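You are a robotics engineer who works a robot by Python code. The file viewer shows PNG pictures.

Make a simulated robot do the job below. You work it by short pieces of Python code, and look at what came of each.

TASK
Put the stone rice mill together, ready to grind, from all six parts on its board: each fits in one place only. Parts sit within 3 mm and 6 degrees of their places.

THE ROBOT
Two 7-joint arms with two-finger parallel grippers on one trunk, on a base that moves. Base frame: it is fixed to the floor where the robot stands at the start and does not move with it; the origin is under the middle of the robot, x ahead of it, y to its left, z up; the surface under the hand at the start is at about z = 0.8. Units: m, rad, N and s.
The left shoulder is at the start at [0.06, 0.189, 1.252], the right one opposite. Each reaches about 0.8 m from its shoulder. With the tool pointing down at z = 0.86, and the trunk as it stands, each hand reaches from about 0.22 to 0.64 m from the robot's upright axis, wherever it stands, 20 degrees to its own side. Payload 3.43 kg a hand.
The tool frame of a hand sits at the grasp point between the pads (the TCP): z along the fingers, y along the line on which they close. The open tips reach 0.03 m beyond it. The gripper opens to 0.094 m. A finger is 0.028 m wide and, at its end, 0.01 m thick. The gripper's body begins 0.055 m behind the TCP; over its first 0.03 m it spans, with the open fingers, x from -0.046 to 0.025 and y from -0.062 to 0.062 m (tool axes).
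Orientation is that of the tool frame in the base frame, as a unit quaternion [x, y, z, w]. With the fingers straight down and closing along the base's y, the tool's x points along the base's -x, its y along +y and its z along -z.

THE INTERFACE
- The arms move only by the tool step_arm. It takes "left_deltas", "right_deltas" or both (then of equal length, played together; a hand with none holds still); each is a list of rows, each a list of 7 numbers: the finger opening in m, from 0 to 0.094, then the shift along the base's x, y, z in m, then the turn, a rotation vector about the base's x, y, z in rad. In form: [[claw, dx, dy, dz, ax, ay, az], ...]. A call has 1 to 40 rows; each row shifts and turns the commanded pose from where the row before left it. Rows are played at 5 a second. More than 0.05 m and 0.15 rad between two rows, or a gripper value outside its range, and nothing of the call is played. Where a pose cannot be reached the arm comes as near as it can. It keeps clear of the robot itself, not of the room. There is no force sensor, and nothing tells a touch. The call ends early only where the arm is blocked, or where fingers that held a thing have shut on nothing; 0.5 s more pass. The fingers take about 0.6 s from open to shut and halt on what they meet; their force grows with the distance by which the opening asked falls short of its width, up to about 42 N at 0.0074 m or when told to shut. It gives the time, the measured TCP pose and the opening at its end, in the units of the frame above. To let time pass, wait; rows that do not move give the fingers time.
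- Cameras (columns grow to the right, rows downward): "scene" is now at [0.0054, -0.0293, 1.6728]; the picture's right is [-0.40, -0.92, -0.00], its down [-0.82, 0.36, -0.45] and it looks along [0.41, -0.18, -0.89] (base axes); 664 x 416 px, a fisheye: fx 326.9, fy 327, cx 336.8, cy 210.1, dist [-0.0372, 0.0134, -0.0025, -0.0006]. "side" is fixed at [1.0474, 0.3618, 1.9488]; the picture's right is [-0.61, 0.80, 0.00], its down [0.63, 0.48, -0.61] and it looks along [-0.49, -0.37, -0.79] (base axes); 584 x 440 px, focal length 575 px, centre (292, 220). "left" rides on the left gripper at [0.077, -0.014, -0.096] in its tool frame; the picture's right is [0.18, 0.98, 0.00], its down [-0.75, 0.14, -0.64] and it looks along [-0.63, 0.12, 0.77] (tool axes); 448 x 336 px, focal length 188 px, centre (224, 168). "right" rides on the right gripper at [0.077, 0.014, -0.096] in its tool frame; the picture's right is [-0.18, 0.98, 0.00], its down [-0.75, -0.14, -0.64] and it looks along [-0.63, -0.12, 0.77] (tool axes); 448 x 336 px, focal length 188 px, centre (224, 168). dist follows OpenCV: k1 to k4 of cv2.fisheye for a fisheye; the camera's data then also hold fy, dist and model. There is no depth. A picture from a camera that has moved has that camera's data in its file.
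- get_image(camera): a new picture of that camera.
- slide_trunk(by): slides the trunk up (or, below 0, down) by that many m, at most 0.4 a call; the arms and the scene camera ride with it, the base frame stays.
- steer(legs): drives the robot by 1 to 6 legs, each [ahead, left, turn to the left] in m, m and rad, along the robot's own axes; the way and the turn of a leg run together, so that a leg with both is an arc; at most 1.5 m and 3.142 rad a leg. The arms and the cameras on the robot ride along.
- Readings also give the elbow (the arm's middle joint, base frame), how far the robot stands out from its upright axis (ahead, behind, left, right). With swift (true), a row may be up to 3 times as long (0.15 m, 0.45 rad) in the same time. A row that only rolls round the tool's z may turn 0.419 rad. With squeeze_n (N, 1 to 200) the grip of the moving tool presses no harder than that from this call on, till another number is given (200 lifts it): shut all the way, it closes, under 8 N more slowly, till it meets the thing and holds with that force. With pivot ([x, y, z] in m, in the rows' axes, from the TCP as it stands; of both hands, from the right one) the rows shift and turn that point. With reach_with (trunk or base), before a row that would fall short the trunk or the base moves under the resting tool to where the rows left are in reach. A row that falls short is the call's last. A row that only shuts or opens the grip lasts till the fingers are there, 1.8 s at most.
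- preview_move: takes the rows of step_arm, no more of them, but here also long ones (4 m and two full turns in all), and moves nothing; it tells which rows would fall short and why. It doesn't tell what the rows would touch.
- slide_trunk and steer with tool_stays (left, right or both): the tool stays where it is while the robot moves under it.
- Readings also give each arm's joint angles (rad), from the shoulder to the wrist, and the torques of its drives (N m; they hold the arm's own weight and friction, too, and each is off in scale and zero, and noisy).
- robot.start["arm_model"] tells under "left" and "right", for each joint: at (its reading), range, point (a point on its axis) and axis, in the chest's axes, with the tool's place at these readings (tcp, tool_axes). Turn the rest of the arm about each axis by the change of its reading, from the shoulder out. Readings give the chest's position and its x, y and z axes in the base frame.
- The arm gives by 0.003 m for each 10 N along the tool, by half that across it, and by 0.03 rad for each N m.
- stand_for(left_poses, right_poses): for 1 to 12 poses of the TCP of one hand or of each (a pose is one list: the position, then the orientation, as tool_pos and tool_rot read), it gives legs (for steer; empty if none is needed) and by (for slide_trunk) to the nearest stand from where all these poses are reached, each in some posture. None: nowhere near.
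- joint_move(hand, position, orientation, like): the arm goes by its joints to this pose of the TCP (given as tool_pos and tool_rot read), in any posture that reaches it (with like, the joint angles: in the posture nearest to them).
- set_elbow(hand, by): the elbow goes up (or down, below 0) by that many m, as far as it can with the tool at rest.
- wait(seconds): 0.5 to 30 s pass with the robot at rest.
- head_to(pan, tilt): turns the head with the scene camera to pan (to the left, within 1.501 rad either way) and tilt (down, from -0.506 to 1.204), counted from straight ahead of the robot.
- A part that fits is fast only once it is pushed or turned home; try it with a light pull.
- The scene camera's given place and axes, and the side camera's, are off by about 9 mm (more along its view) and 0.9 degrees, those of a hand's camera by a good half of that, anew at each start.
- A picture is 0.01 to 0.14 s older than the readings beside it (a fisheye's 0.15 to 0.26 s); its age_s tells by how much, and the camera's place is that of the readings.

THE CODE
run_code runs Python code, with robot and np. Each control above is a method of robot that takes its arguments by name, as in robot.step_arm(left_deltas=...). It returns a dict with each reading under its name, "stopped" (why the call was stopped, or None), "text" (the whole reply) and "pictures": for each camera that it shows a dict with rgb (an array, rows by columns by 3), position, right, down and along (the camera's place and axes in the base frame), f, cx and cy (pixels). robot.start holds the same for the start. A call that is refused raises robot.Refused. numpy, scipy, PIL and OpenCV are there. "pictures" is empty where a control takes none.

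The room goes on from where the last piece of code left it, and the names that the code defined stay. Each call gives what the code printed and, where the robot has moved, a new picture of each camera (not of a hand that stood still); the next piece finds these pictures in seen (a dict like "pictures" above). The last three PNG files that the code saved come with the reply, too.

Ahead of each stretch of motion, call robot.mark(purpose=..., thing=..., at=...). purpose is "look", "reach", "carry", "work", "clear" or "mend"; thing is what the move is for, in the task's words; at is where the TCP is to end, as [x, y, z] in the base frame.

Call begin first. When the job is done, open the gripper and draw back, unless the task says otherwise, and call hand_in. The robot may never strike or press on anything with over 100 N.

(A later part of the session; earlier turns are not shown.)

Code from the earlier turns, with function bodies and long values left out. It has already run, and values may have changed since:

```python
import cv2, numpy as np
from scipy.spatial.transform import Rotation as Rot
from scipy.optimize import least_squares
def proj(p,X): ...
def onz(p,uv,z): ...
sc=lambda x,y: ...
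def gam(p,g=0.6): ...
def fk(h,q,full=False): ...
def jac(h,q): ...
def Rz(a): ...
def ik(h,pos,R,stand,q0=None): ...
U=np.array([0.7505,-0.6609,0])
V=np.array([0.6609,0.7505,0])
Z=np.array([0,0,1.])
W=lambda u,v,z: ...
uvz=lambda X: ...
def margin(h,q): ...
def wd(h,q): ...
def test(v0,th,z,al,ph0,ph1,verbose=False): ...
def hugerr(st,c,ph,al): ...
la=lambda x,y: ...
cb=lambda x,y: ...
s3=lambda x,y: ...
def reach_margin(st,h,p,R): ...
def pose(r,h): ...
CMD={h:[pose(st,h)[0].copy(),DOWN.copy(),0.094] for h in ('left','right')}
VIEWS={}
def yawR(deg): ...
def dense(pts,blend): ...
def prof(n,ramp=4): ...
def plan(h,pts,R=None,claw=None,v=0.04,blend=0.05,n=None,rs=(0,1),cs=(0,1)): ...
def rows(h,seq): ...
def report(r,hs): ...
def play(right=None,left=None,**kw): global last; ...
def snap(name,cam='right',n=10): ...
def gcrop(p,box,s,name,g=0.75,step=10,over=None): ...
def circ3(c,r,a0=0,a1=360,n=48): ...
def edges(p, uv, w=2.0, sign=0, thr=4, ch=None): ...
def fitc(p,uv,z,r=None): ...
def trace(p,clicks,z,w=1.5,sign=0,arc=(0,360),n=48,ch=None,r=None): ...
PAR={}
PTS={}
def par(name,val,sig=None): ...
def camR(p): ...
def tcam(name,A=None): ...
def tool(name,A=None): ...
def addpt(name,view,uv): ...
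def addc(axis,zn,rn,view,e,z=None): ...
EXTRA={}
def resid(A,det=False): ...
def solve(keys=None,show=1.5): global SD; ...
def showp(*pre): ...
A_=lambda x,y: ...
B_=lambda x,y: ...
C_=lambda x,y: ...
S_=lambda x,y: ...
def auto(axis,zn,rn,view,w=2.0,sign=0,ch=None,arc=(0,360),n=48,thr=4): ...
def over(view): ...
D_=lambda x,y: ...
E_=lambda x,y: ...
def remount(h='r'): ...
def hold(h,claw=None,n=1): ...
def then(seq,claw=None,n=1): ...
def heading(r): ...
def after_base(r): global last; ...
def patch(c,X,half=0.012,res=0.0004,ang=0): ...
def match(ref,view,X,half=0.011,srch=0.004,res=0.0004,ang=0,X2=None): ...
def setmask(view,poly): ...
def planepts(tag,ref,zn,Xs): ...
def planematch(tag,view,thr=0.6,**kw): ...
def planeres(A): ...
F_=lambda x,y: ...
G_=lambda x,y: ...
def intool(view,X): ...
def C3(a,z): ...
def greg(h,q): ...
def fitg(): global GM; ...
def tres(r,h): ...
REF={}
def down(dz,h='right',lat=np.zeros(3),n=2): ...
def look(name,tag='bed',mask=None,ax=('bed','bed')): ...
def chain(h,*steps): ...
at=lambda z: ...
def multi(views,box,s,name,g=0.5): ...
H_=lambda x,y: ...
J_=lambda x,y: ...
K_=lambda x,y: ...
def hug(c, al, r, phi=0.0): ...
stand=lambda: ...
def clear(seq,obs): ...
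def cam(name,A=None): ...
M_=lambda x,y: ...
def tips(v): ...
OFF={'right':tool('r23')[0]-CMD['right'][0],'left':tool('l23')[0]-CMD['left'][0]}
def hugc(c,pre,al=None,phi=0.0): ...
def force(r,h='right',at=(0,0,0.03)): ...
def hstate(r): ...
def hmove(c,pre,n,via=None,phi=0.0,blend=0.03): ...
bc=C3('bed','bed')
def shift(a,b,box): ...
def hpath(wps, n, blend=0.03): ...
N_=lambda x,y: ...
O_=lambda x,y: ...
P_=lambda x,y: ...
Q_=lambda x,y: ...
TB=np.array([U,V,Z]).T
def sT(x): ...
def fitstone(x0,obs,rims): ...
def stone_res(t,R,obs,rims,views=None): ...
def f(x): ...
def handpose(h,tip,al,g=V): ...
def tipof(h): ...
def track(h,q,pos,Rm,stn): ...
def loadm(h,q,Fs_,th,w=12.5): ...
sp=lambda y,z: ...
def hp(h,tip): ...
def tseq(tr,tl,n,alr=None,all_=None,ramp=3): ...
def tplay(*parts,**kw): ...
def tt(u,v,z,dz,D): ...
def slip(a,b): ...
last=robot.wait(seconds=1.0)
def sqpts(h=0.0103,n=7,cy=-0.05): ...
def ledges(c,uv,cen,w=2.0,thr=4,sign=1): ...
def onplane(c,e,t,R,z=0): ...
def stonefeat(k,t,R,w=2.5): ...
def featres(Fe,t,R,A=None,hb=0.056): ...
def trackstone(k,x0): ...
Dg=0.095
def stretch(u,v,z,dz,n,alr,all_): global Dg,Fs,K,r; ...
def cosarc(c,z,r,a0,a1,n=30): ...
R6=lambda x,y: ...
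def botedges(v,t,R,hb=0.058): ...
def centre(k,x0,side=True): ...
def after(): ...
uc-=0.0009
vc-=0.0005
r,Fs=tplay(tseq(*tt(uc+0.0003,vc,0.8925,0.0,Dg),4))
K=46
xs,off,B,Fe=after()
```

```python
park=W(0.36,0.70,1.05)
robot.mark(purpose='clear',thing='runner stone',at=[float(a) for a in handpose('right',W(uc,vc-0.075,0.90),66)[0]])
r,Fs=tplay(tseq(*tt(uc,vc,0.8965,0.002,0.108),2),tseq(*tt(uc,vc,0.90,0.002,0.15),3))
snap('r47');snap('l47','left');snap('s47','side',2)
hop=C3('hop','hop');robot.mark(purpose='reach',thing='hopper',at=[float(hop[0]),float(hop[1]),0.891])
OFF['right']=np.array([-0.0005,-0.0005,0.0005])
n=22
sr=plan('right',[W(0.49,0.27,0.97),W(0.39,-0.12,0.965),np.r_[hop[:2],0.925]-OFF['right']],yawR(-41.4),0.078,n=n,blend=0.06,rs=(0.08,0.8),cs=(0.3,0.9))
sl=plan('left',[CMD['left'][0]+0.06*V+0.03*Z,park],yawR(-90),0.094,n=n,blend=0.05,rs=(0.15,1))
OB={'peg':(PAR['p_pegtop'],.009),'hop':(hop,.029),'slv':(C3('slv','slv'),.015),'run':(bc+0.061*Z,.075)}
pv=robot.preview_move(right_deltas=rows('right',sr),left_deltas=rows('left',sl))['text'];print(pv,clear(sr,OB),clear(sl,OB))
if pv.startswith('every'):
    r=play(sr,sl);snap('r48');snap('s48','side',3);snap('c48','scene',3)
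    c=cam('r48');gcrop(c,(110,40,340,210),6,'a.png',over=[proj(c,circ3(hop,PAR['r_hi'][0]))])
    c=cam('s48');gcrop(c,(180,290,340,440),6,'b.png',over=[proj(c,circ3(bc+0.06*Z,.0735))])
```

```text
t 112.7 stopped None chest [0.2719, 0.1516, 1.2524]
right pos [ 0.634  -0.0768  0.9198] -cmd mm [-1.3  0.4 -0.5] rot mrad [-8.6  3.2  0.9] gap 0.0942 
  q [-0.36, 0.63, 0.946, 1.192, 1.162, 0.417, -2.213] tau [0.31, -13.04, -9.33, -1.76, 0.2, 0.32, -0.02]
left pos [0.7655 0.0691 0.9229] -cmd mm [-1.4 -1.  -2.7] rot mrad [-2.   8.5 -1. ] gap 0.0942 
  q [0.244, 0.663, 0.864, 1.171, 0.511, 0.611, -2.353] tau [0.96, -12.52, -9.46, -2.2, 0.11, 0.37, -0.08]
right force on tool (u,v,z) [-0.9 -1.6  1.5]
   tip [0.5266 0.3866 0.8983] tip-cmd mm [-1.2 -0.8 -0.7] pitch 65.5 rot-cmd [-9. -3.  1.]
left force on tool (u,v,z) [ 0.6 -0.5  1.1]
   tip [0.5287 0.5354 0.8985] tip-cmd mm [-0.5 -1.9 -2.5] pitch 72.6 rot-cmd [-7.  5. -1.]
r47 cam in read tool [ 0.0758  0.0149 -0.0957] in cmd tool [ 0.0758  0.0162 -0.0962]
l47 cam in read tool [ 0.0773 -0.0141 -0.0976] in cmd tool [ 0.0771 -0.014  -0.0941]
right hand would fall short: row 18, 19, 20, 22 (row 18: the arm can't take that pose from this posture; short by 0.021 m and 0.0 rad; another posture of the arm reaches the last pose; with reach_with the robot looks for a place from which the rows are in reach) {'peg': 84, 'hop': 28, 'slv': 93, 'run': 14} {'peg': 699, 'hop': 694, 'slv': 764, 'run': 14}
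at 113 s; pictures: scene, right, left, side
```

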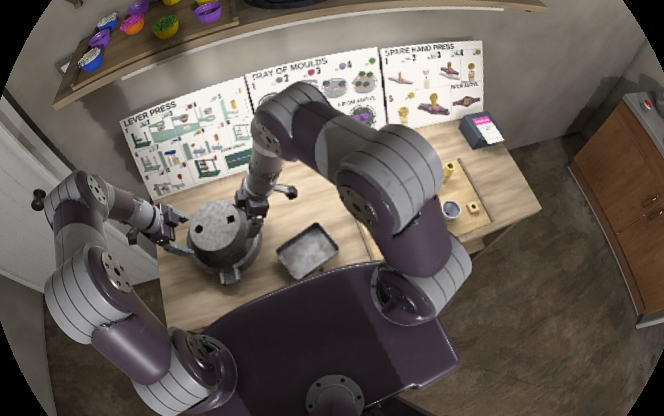

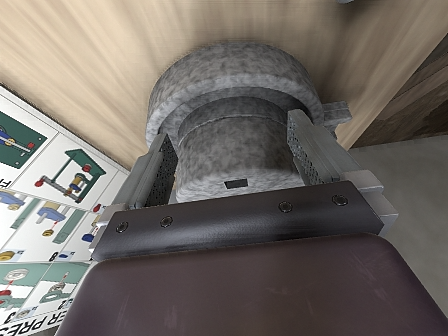

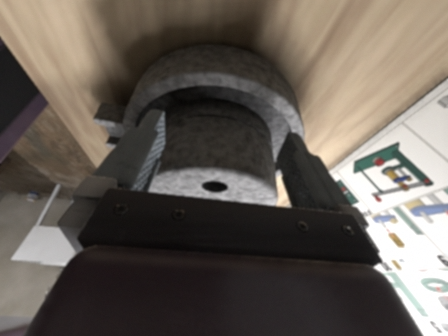

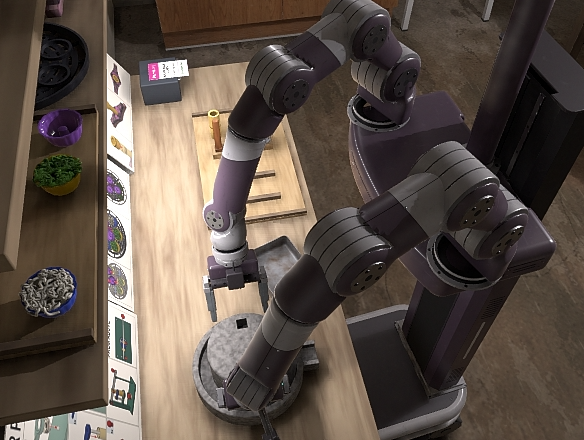

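```python
def untilt(h,seq,yaw0,yaw1,ts=(0.03,0.3),ys=(0.1,0.85)):
    T0=Rot.from_matrix(CMD[h][1]@yawR(yaw0).T).as_rotvec();out=[]
    for (p,R_,c),a in zip(seq,prof(len(seq))):
        at_=np.clip((a-ts[0])/(ts[1]-ts[0]),0,1);ay=np.clip((a-ys[0])/(ys[1]-ys[0]),0,1)
        out.append((p,Rot.from_rotvec(T0*(1-at_)).as_matrix()@yawR(yaw0+(yaw1-yaw0)*ay),c))
    return out
n=24
sr=untilt('right',plan('right',[W(0.56,0.24,0.99),W(0.55,0.02,1.0),W(0.40,-0.165,0.985),np.r_[hop[:2],0.93]-OFF['right']],None,0.078,n=n,blend=[0.06,0.1,0.04],cs=(0.3,0.9)),48.6,-41.4,ys=(0.08,0.9))
sl=plan('left',[CMD['left'][0]+0.06*V+0.03*Z,park],yawR(-90),0.094,n=n,blend=0.05,rs=(0.15,1))
def sim(h,seq):
    q=last[h+'_joint angles'];Q=[]
    for p,R_,c in seq: q=track(h,q,p,R_,stand());Q.append(q)
    return np.array(Q)
print(sim('right',sr)[::3].round(2),np.linalg.norm(np.array(rows('right',sr))[:,4:],axis=1).max())
pv=robot.preview_move(right_deltas=rows('right',sr),left_deltas=rows('left',sl))['text'];print(pv,clear(sr,OB),clear(sl,OB))
if pv.startswith('every') and min(clear(sr,OB).values())>10:
    r=play(sr,sl);snap('r48');snap('s48','side',3);snap('c48','scene',3)
    c=cam('r48');gcrop(c,(110,40,340,210),6,'a.png',over=[proj(c,circ3(hop,PAR['r_hi'][0]))])
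    c=cam('s48');gcrop(c,(180,290,340,440),6,'b.png',over=[proj(c,circ3(bc+0.06*Z,.0735))])
```

```text
[[-0.33  0.63  0.94  1.2   1.15  0.44 -2.22]
 [-0.24  0.6   0.72  1.44  0.77  0.4  -1.87]
 [-0.13  0.6   0.49  1.63  0.15  0.41 -1.13]
 [ 0.07  0.56  0.5   1.69  0.    0.4  -0.93]
 [ 0.32  0.53  0.51  1.72  0.    0.38 -0.9 ]
 [ 0.57  0.5   0.54  1.77  0.    0.34 -0.88]
 [ 0.83  0.5   0.55  1.78 -0.    0.31 -0.87]
 [ 1.03  0.62  0.57  1.7  -0.    0.25 -0.94]] 0.1186908253518155
every row is in reach {'peg': 36, 'hop': 32, 'slv': 89, 'run': 16} {'peg': 699, 'hop': 694, 'slv': 764, 'run': 14}
t 118.8 stopped None chest [0.2701, 0.1487, 1.2524]
right pos [ 0.1658 -0.387   0.93  ] -cmd mm [-1.7 -0.5  0.5] rot mrad [1.4 3.7 1.3] gap 0.078 
  q [1.056, 0.667, 0.599, 1.665, -0.012, 0.209, -0.955] tau [0.44, -13.05, -8.07, -0.97, 0.0, -0.08, -0.02]
left pos [0.7316 0.2871 1.0487] -cmd mm [-1.2 -0.3 -1.3] rot mrad [-1.4  4.2 -2.8] gap 0.0942 
  q [0.698, 0.04, 0.876, 1.768, 0.009, 0.461, -1.651] tau [0.48, -7.9, -9.19, -2.65, -0.05, 0.1, 0.05]
r48 cam in read tool [ 0.0761  0.0165 -0.0945] in cmd tool [ 0.0767  0.015  -0.0953]
at 119 s; pictures: scene, right, left, side, a.png, b.png
```

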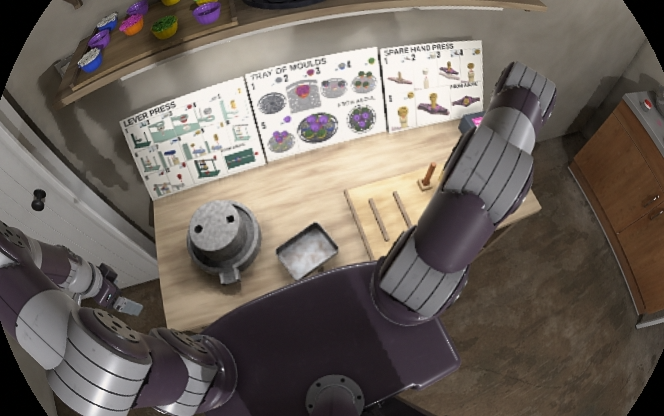

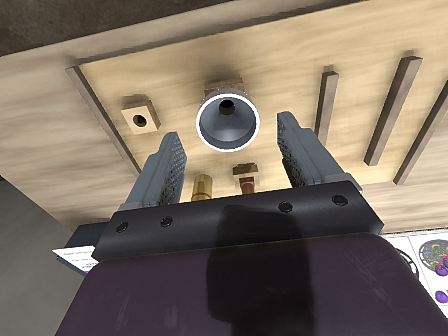

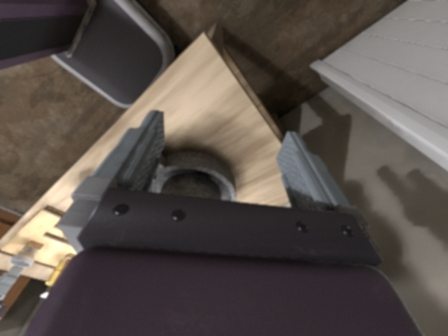

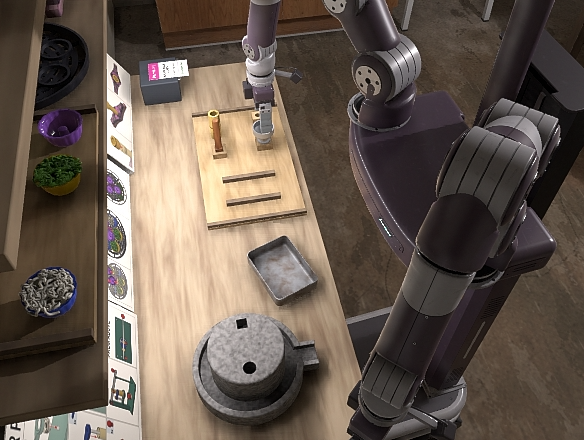

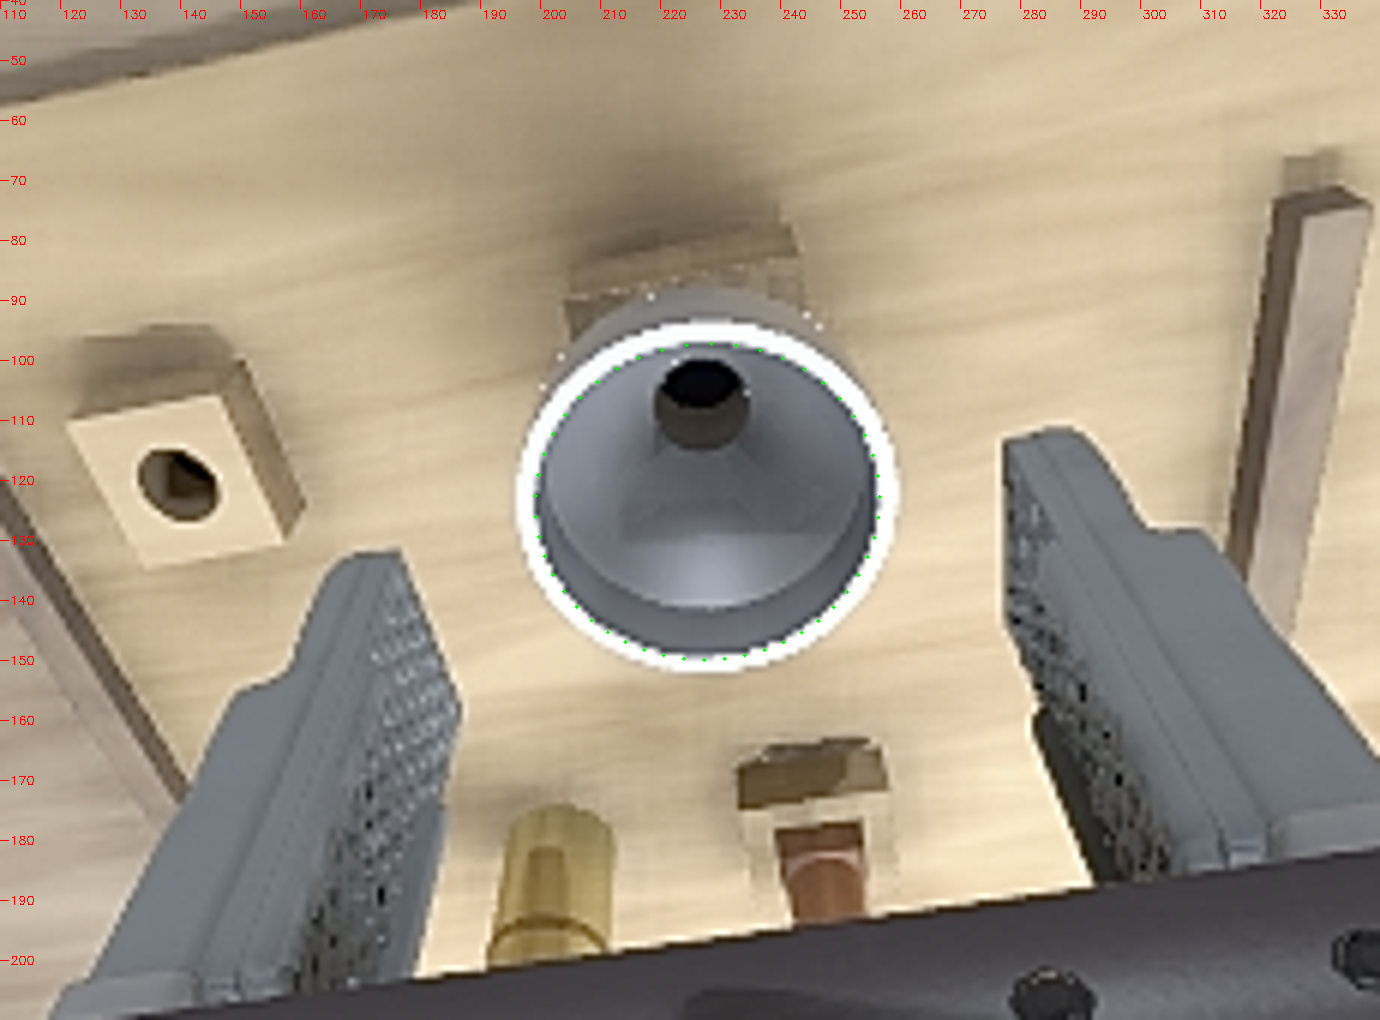

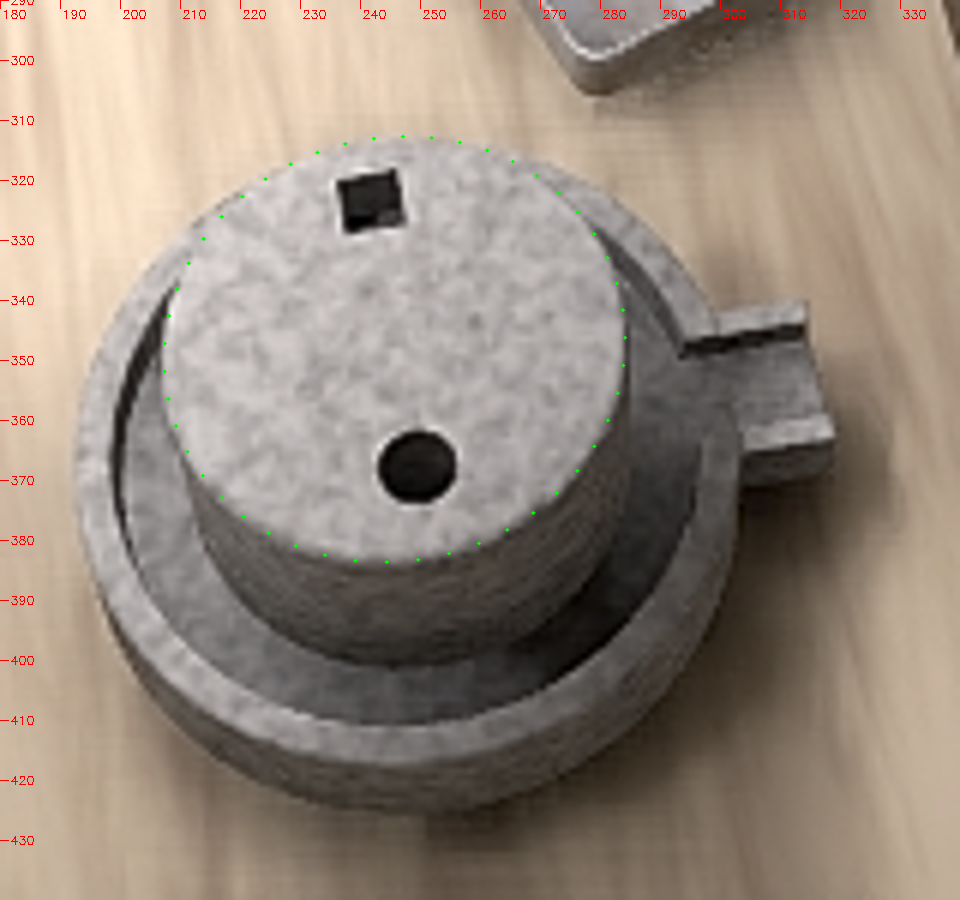

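```python
auto('hop','hop','hi','r48',sign=1,w=3);auto('pinh','hold','pinh','r48',sign=1,w=3);addpt('ph1','r48',R6(738,810));addpt('ph2','r48',R6(889,790))
solve(['v_r48','b_C'],show=9);hop=C3('hop','hop');print(intool('r48',hop)*1000)
c=cam('r48')
for nm,pts,sg in [('crease',[(548,510),(620,588),(705,608),(800,585),(868,500)],-1),('throat',[(653,405),(702,450),(751,400),(668,436)],1)]:
    s=least_squares(lambda z:(fitc(c,np.array([R6(*p) for p in pts]),z[0])[0][:2]-hop[:2])*1000,[0.85],diff_step=1e-3);print(nm,s.x,fitc(c,np.array([R6(*p) for p in pts]),s.x[0])[1])
REF['right']=tres(last,'right')
d=hop+0.0155*Z-tool('r48')[0];p0=CMD['right'][0]
r=play(then(plan('right',[p0+d*[1,1,.4],p0+d],claw=0.072,v=0.018),0.0));force(r)
snap('r49');auto('pinh','hold','pinh','r49',sign=1,w=3);solve(['v_r49'],show=9)
tc=tcam('r49');e=edges(tc,proj(tc,circ3([0,0,0.0155],PAR['r_hi'][0])),3,1);print([fitc(tc,e,z) for z in (0.0145,0.0155,0.0165)],intool('r49',hop))
gcrop(VIEWS['r49'],(150,70,310,210),7,'a.png',over=[e])
```

```text
hop hi r48 48 shift [-0.4  0.2] sd 0.18
pinh pinh r48 48 shift [0.2 0.8] sd 0.15
cost 245.5 2640 {}
[-1.2196  0.0455 54.848 ]
crease [0.8555] 0.028535921440569195
throat [0.8301] 0.00902598079423338
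t 120.9 stopped None chest [0.27, 0.1486, 1.2524]
right pos [ 0.1668 -0.3882  0.8894] -cmd mm [-1.5 -0.9 -0.7] rot mrad [6.6 6.1 3.2] gap 0.0569 
  q [1.051, 0.792, 0.613, 1.578, -0.045, 0.162, -0.915] tau [-0.09, -13.53, -8.11, -0.58, -0.04, 0.0, 0.01]
right force on tool (u,v,z) [-0.7 -0.9 -0.9]
r49 cam in read tool [ 0.077   0.0148 -0.0974] in cmd tool [ 0.0767  0.0128 -0.0974]
pinh pinh r49 48 shift [-2.4 -1.6] sd 0.14
cost 250.5 2694 {}
[(array([-0.0001,  0.    ,  0.0145]), np.float64(0.026407507253808433), np.float64(0.3802614244019432)), (array([-0.0008, -0.0001,  0.0155]), np.float64(0.026631381426203766), np.float64(0.38350115143505714)), (array([-0.0014, -0.0002,  0.0165]), np.float64(0.02685525552472059), np.float64(0.38674088364195325))] [-0.     -0.0002  0.0161]
at 121 s; pictures: scene, right, side, a.png
```

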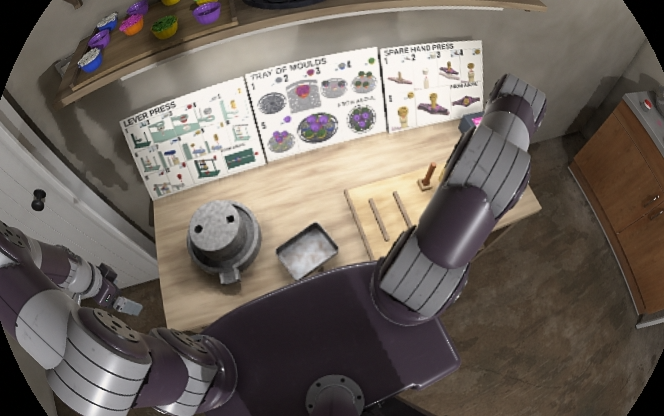

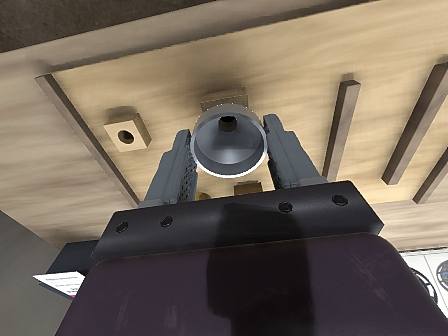

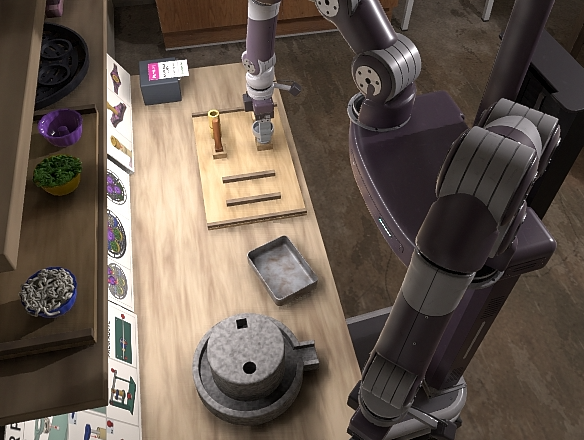

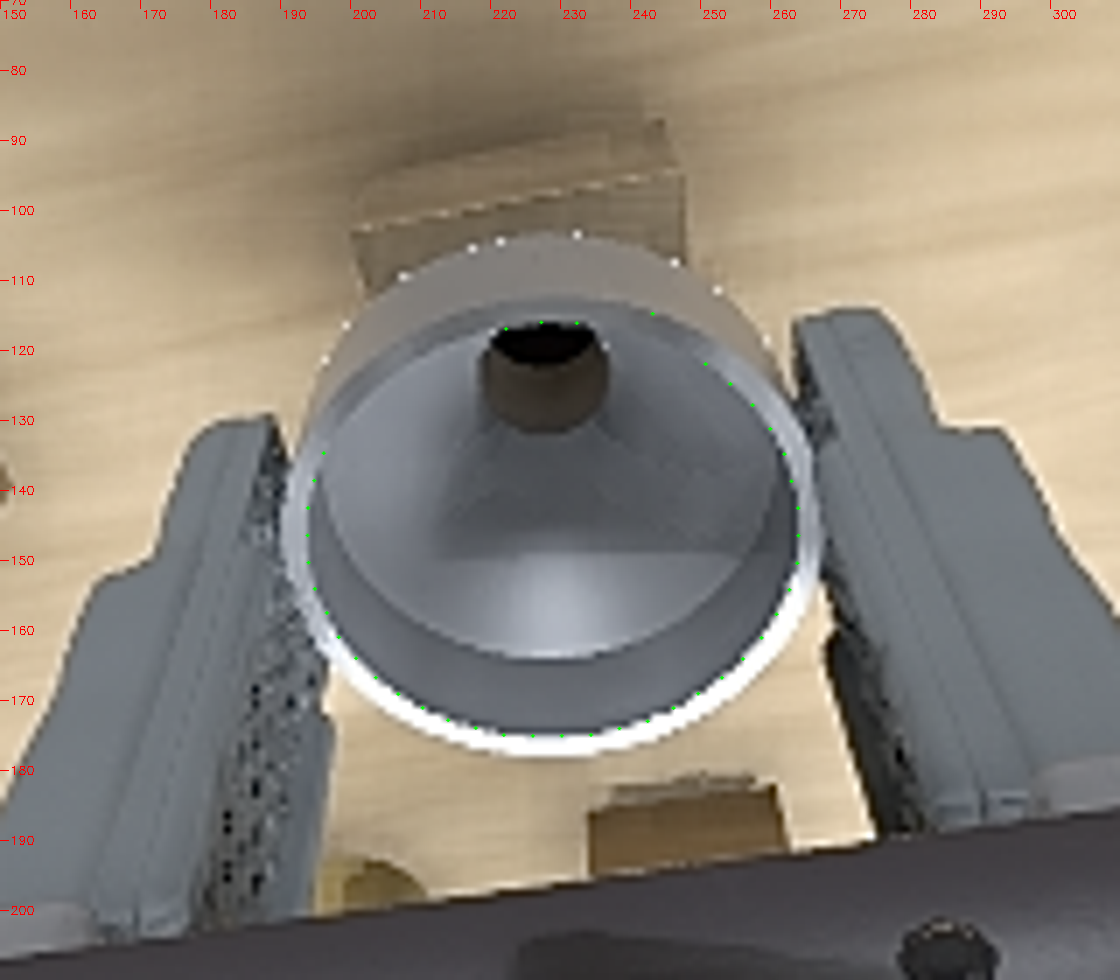

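```python
fd=bc+0.044*V+0.061*Z
robot.mark(purpose='carry',thing='hopper',at=[float(fd[0]),float(fd[1]),0.98])
p0=CMD['right'][0]
seq=plan('right',[np.r_[p0[:2],0.96],W(0.46,-0.04,0.99),W(0.55,0.2,1.02),W(0.529,0.462,1.025)],v=0.046,blend=[0.035,0.1,0.1])
pv=robot.preview_move(right_deltas=rows('right',seq+[(fd+z*Z,CMD['right'][1],0) for z in (0.09,0.055)]))['text'];print(len(seq),pv)
if pv.startswith('every'):
    r=play(seq);snap('r50');snap('s50','side',3)
    print('in hand',shift('r49','r50',(214,114,242,136)),shift('r49','r50',(200,150,258,180)))
    c=cam('r50');gcrop(c,(130,20,330,190),6.5,'a.png',over=[proj(c,circ3(fd,0.0125,n=20)),proj(c,circ3(bc+0.06*Z,.0735))])
    gcrop(VIEWS['s50'],(180,250,340,410),5,'b.png')
```

```text
19 every row is in reach
t 125.7 stopped None chest [0.2712, 0.1504, 1.2541]
right pos [ 0.7023 -0.0039  1.0248] -cmd mm [-0.1 -1.  -0.2] rot mrad [2.1 5.6 1.3] gap 0.0569 
  q [-0.696, 0.848, 0.284, 1.21, 0.003, 0.805, 0.784] tau [0.25, -16.17, -11.22, -3.49, 0.03, 0.14, 0.05]
r50 cam in read tool [ 0.077   0.0154 -0.0958] in cmd tool [ 0.0758  0.0147 -0.096 ]
in hand [4.19 5.15 0.36] [0.1  0.01 0.88]
at 126 s; pictures: scene, right, side, a.png, b.png
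```

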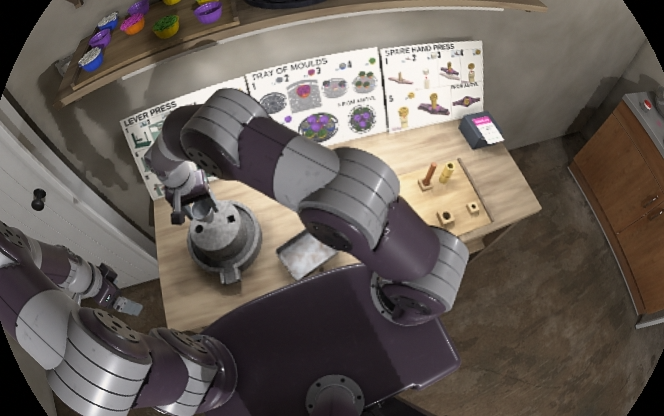

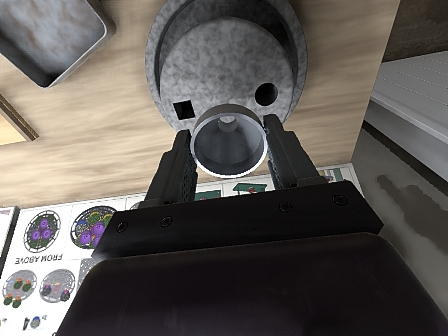

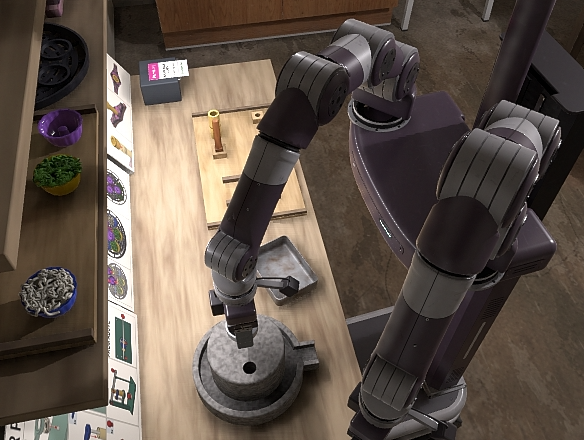

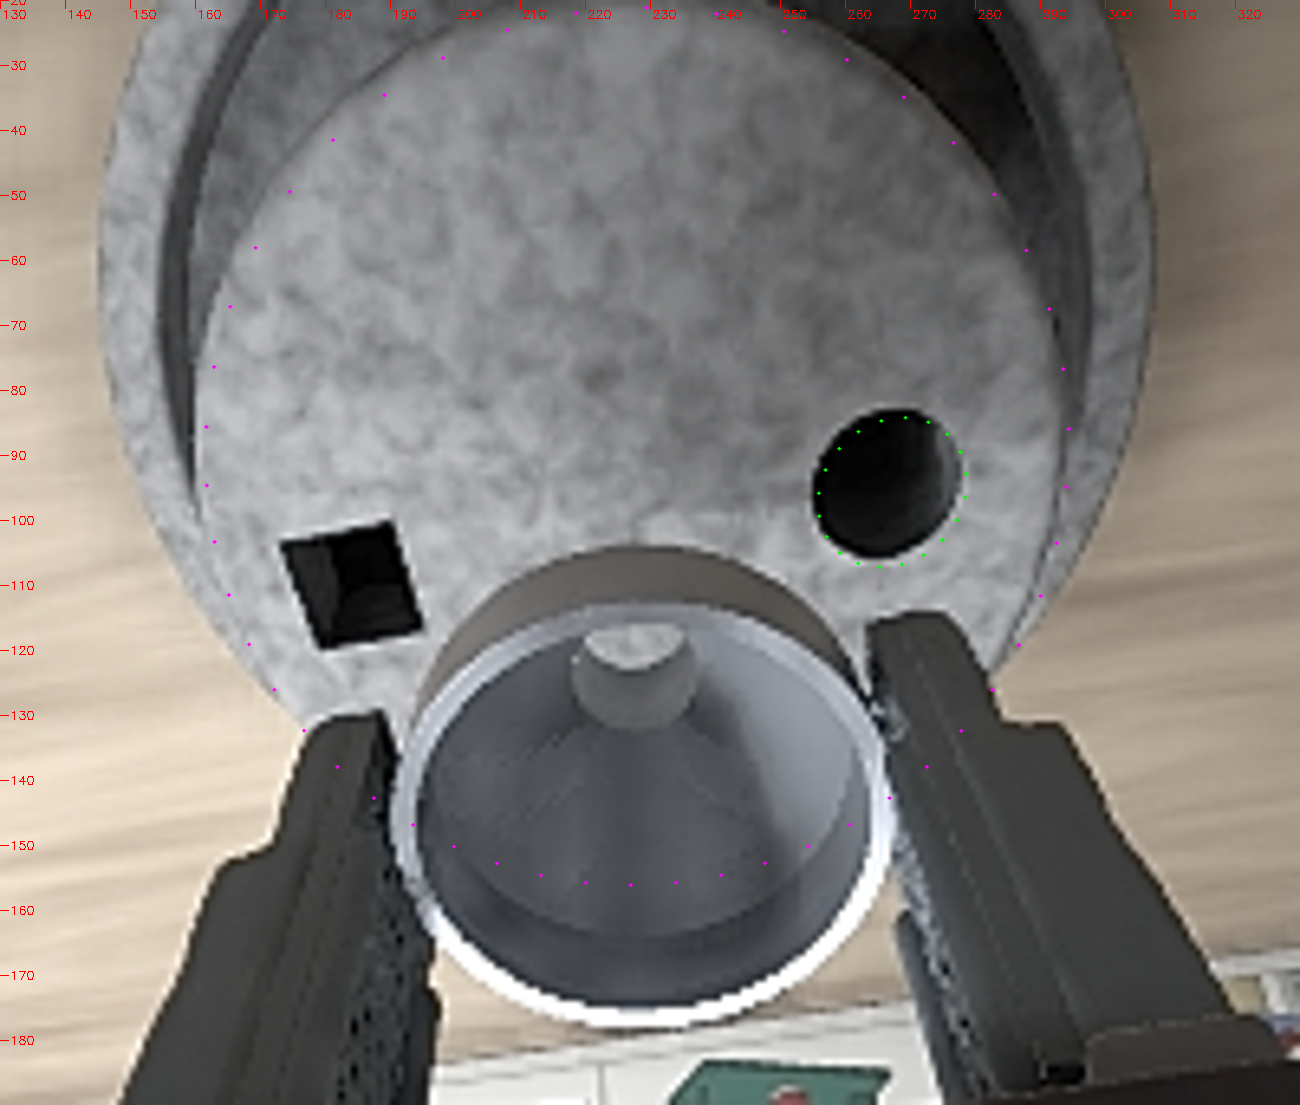

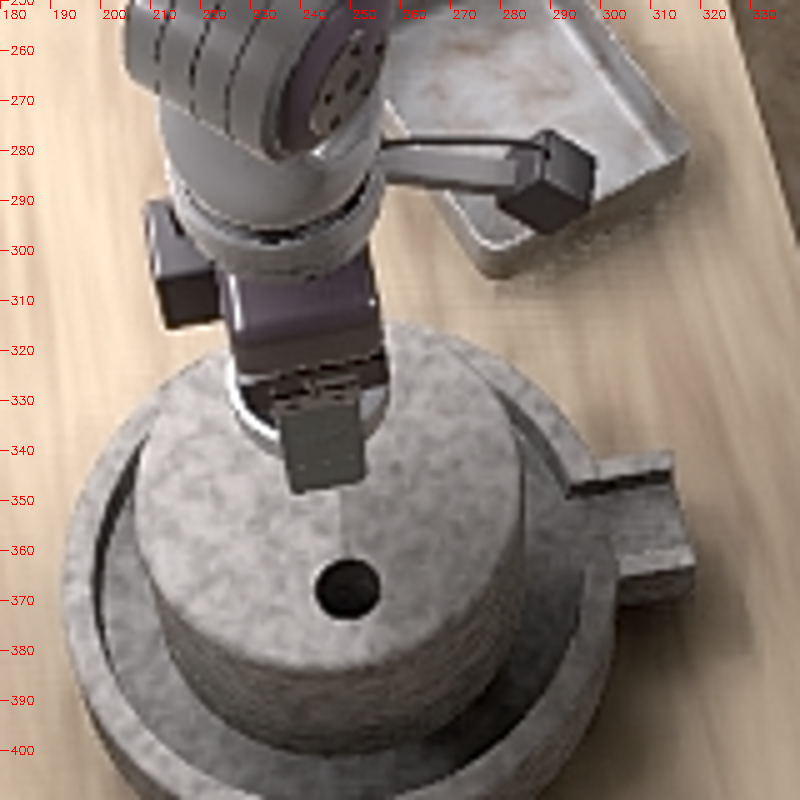

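```python
T_=lambda x,y:(130+x/6.5,20+y/6.5)
par('a_feed1',fd[:2]);par('z_run1',0.918,0.002)
auto('feed1','run1','feed','r50',sign=1,w=3);auto('feed1','run1','feeds','s48',sign=1,w=2)
auto('bed','tr','tr','r50',sign=1,w=3,arc=(170,240),n=24)
PTS0=dict(PTS)
for n_,a,b in [('q1',(391,519),(397,168)),('q2',(425,632),(406,226)),('q3',(319,652),(343,235)),('q4',(277,541),(336,179))]:
    addpt(n_,'r50',T_(*a));addpt(n_,'s48',sc(*b))
EXTRA['qz']=lambda A:np.r_[np.array([A['p_q%d'%i][2]-A['z_run1'][0] for i in (1,2,3,4)])/0.0002,
   (np.linalg.norm(np.mean([A['p_q%d'%i][:2] for i in (1,2,3,4)],0)-A['a_feed1'])-np.linalg.norm(np.mean([A['p_sq%d'%i][:2] for i in (1,2,3,4)],0)-A['a_feed0']))/0.0001,(A['z_run1'][0]-A['z_bed'][0]-0.061)/0.0006]
solve(['v_r50','a_feed1','z_run1','b_C']+['p_q%d'%i for i in (1,2,3,4)]);showp('a_feed1','z_run1','p_q','v_r50')
sq1=np.mean([PAR['p_q%d'%i] for i in (1,2,3,4)],0);fd=C3('feed1','run1');print('runner centre - bed',uvz(sq1+(fd-sq1)*50/94-C3('bed','bed'))*1000)
HM=[[(145,205),(160,150),(175,126),(192,122),(205,106),(228,100),(250,106),(262,112),(280,110),(296,128),(325,185)]]
setmask('r50',HM);rc1=sq1+(fd-sq1)*50/94
planepts('top','r50','run1',[rc1+a*U+b*V for a in np.arange(-0.056,0,0.012) for b in np.arange(-0.048,0.05,0.016) if np.hypot(a,b)<0.059 and np.hypot(a,b-.044)>0.026 and max(abs(a),abs(b+.05))>0.024])
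planematch('top','s48')
def spout(view,zt):
    tc=tcam(view);o=[]
    for dz,arc in ((0.044,(100,260)),(0.065,(125,235))):
        e=edges(tc,proj(tc,circ3([0,0,zt+dz],0.009,*arc,20)),2,0,thr=1.5);o.append(fitc(tc,e,zt+dz,0.009)[0]*1000)
    return np.array(o)
print('free',spout('r48',0.0548),intool('r48',hop-0.044*Z)*1000,intool('r48',hop-0.065*Z)*1000);print('gripped',spout('r49',0.0148));print('now',spout('r50',0.0148))
d=fd+0.0865*Z-tool('r50')[0];p0=CMD['right'][0]
r=play(plan('right',[p0+d*[1,1,.5],p0+d],v=0.018,blend=0.02));REF['right']=tres(r,'right')
x=look('r51','top',HM,('feed1','run1'));print(spout('r51',0.0148))
c=cam('r51');gcrop(c,(150,60,310,190),7,'a.png',over=[proj(c,circ3(fd,0.0125,n=20))])
```

```text
feed1 feed r50 48 shift [-1.7  0.3] sd 0.16
feed1 feeds s48 48 shift [-0. -0.] sd 0.22
bed tr r50 22 shift [-2.  -0.4] sd 0.39
cost 525.7 2841 {('hh1', 'r2'): 1.8, ('q1', 's48'): 19.1, ('q2', 'r50'): 12.5, ('q2', 's48'): 12.8, ('q3', 'r50'): 2.6, ('q3', 's48'): 16.7, ('q4', 'r50'): 20.6, ('q4', 's48'): 10.3, 'prior m_r': 1.6}
a_feed1 [731.   30.4] +- [0.2 0.3]
z_run1 [917.8] +- [0.5]
v_r50 [ 0.7  0.2  1.2 -1.1  2.1  0.9] +- [0.5 0.5 0.7 1.7 2.  1.9]
p_q1 [667.8 -25.8 917.3] +- [0.5 0.6 0.6]
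p_q2 [678.9 -32.7 917.9] +- [4.2 6.5 0.6]
p_q3 [670.8 -52.6 917.8] +- [1.  0.9 0.6]
p_q4 [660.1 -50.9 917.7] +- [3.2 5.9 0.6]
runner centre - bed [-0.0912 -0.0118 60.5106]
top s48 17 [-0.01 -0.2   0.89] [0.17 0.25 0.06]
free [[ -1.6219   0.0808  98.8   ]
 [ -1.6913   0.0788 119.8   ]] [-1.3265  0.2127 98.8476] [ -1.3798   0.2935 119.8474]
gripped [[-1.1229  0.0361 58.8   ]
 [-1.1419  0.2488 79.8   ]]
now [[-1.2936  0.0546 58.8   ]
 [-1.5252  0.1774 79.8   ]]
t 127.0 stopped None chest [0.2715, 0.1505, 1.2541]
right pos [0.7286 0.0319 1.0048] -cmd mm [-1.9  0.2 -0.7] rot mrad [1.  8.2 1.3] gap 0.0569 
  q [-0.759, 1.018, 0.218, 1.03, 0.003, 0.885, 0.848] tau [0.0, -17.72, -11.14, -3.81, 0.08, -0.02, -0.05]
r51 cam in read tool [ 0.0743  0.0164 -0.0959] in cmd tool [ 0.0753  0.0157 -0.0956]
top r51 15 [0.33 0.5  0.93] [0.07 0.11 0.06]
cost 532.2 2911 {('q1', 's48'): 19.1, ('q2', 'r50'): 12.5, ('q2', 's48'): 12.8, ('q3', 's48'): 16.7, ('q4', 'r50'): 20.6, ('q4', 's48'): 10.3}
r51 target in tool [-1.1  1.1 86.5]
[[-1.3423 -0.1035 58.8   ]
 [-1.1956  0.3163 79.8   ]]
at 127 s; pictures: scene, right, side, a.png
```

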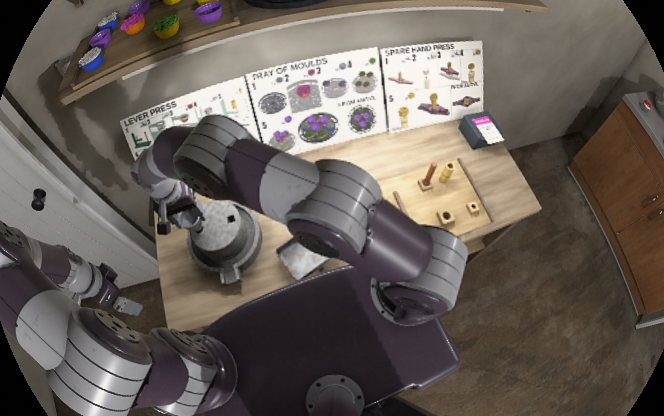

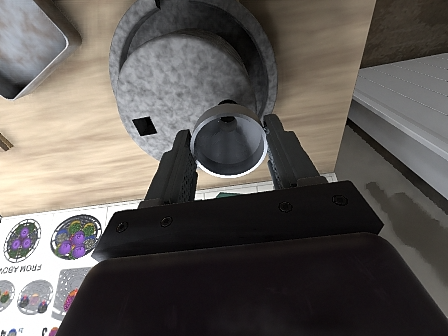

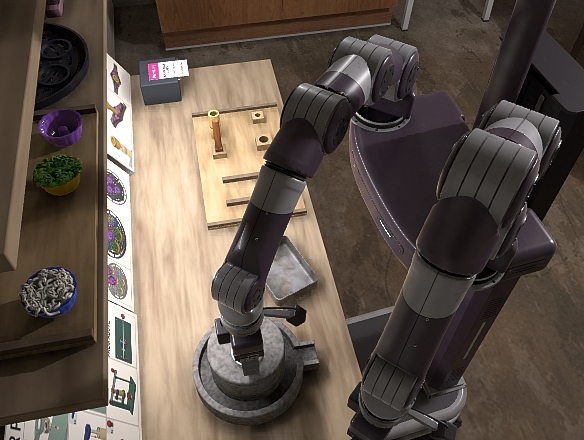

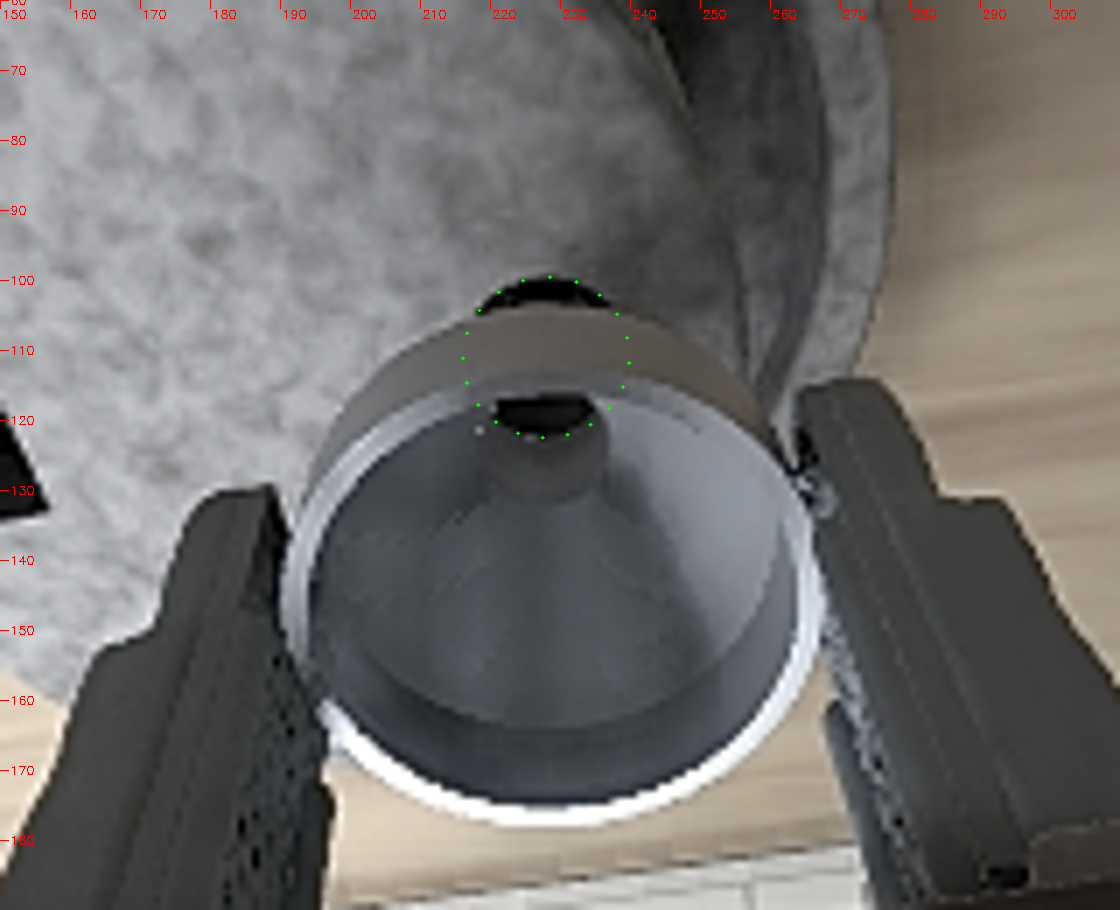

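```python
for n_,b in [('q1',(406,226)),('q2',(343,235)),('q3',(336,179)),('q4',(397,168))]:
    PTS[n_]['s48']=np.array(sc(*b));PAR['p_'+n_]=onz(cam('r50'),PTS[n_]['r50'],0.918)
solve(['v_r50','v_r51','a_feed1','z_run1','b_C']+['p_q%d'%i for i in (1,2,3,4)]);showp('a_feed1','z_run1','p_q')
fd=C3('feed1','run1');t,R=tool('r51');tip=t+R@[-0.0009,0.0003,0.080];d=fd-tip;print(uvz(d)*1000,intool('r51',fd)*1000)
if np.linalg.norm(d[:2])<0.003:
    p0=CMD['right'][0];lat=np.r_[d[:2],0]
    r=play(plan('right',[p0+lat-0.003*Z,p0+lat-0.014*Z],v=0.005,blend=0.002));F=force(r)
    x=look('r52','top',HM,('feed1','run1'))
    if F[2]<4 and x[2]<0.0745:
        r,F=down(0.008);x=look('r53','top',HM,('feed1','run1'))
```

```text
cost 266.4 2911 {('hh1', 'r2'): 1.8, 'prior m_r': 1.6}
a_feed1 [731.3  30.5] +- [0.2 0.2]
z_run1 [918.2] +- [0.4]
p_q1 [668.2 -25.3 918.2] +- [0.4 0.4 0.5]
p_q2 [683.7 -39.3 918.2] +- [0.4 0.4 0.5]
p_q3 [670.1 -54.4 918.2] +- [0.4 0.4 0.5]
p_q4 [654.4 -40.7 918.2] +- [0.4 0.4 0.5]
[ 0.1869  0.9366 -6.5987] [-1.1308  1.2741 86.5918]
t 128.1 stopped None chest [0.2714, 0.1505, 1.2541]
right pos [0.7321 0.0301 0.9897] -cmd mm [ 0.8 -2.2 -1.8] rot mrad [2.1 5.6 1.3] gap 0.0569 
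  q [-0.757, 1.051, 0.22, 1.009, 0.003, 0.867, 0.846] tau [0.5, -18.01, -11.72, -3.37, 0.02, -0.08, -0.04]
right force on tool (u,v,z) [-0.5  0.3 -0.4]
r52 cam in read tool [ 0.0775  0.0157 -0.097 ] in cmd tool [ 0.075   0.0148 -0.0956]
top r52 14 [-0.46  0.46  0.92] [0.07 0.11 0.07]
cost 269.7 2945 {}
r52 target in tool [-0.1  0.7 72.3]
t 128.9 stopped None chest [0.2714, 0.1505, 1.2541]
right pos [0.7311 0.031  0.9821] -cmd mm [-0.2 -1.3 -1.4] rot mrad [2.8 7.5 1.3] gap 0.0569 
  q [-0.759, 1.07, 0.22, 0.997, 0.003, 0.86, 0.846] tau [0.28, -17.77, -11.25, -3.52, 0.05, 0.01, -0.06]
right force on tool (u,v,z) [-0.1  0.3 -0. ]
r53 cam in read tool [ 0.076   0.0154 -0.0959] in cmd tool [ 0.0746  0.0145 -0.095 ]
top r53 14 [-0.56  0.28  0.92] [0.1  0.12 0.07]
cost 273.0 2979 {}
r53 target in tool [-0.1  0.3 64.2]
at 129 s; pictures: scene, right, side
```

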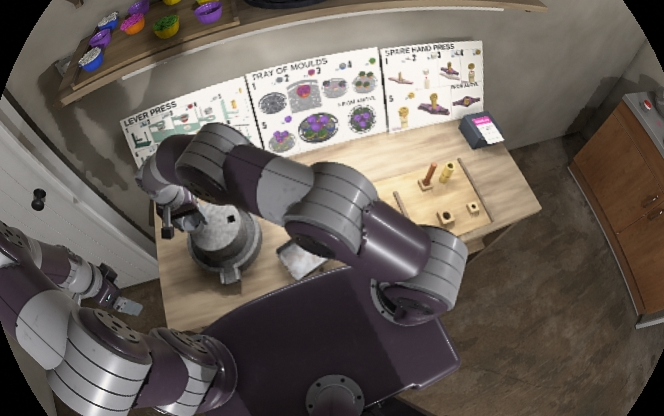

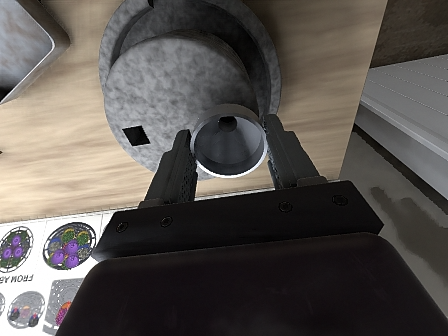

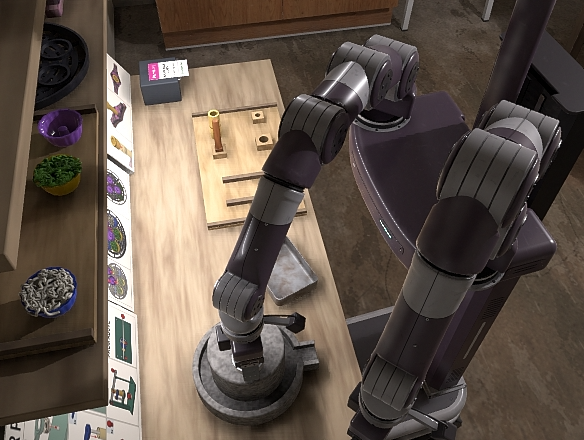

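```python
robot.mark(purpose='work',thing='hopper',at=[float(fd[0]),float(fd[1]),0.98])
for k,dz in ((54,0.008),(55,0.005)):
    r,F=down(dz);x=look('r%d'%k,'top',HM,('feed1','run1'));print('in hand',shift('r53','r%d'%k,(200,150,258,180)))
    if F[2]>10 or r['stopped']: break
snap('c54','scene',3);gcrop(VIEWS['c54'],(165,180,275,290),8,'a.png')
```

```text
t 129.5 stopped None chest [0.2707, 0.1522, 1.2521]
right pos [0.7306 0.0326 0.9786] -cmd mm [-0.7  0.3  3.1] rot mrad [2.8 7.5 1.3] gap 0.0569 
  q [-0.759, 1.086, 0.22, 0.986, 0.005, 0.859, 0.848] tau [0.57, -14.82, -9.33, -2.61, -0.12, -0.34, -0.06]
right force on tool (u,v,z) [-1.7 -0.2  6.4]
r54 cam in read tool [ 0.076   0.0143 -0.0959] in cmd tool [ 0.0761  0.0143 -0.0995]
top r54 13 [-1.33  0.55  0.93] [0.08 0.16 0.05]
cost 277.5 3011 {}
r54 target in tool [-0.3  0.5 59.6]
in hand [-0.  0.  1.]
t 130.2 stopped None chest [0.2689, 0.1525, 1.2538]
right pos [0.731  0.0328 0.9784] -cmd mm [-0.3  0.5  7.9] rot mrad [-0.2 10.8 -1.3] gap 0.0569 
  q [-0.759, 1.094, 0.215, 0.976, 0.002, 0.866, 0.85] tau [0.12, -9.15, -5.64, -0.57, -0.2, -0.69, -0.02]
right force on tool (u,v,z) [-2.6 -1.3 17.7]
r55 cam in read tool [ 0.0762  0.014  -0.0958] in cmd tool [ 0.076   0.015  -0.1042]
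top r55 13 [-1.46  0.52  0.92] [0.13 0.23 0.05]
cost 283.0 3043 {}
r55 target in tool [-0.1  0.7 58.7]
in hand [-0.01  0.    0.99]
at 130 s; pictures: scene, right, side, a.png
```

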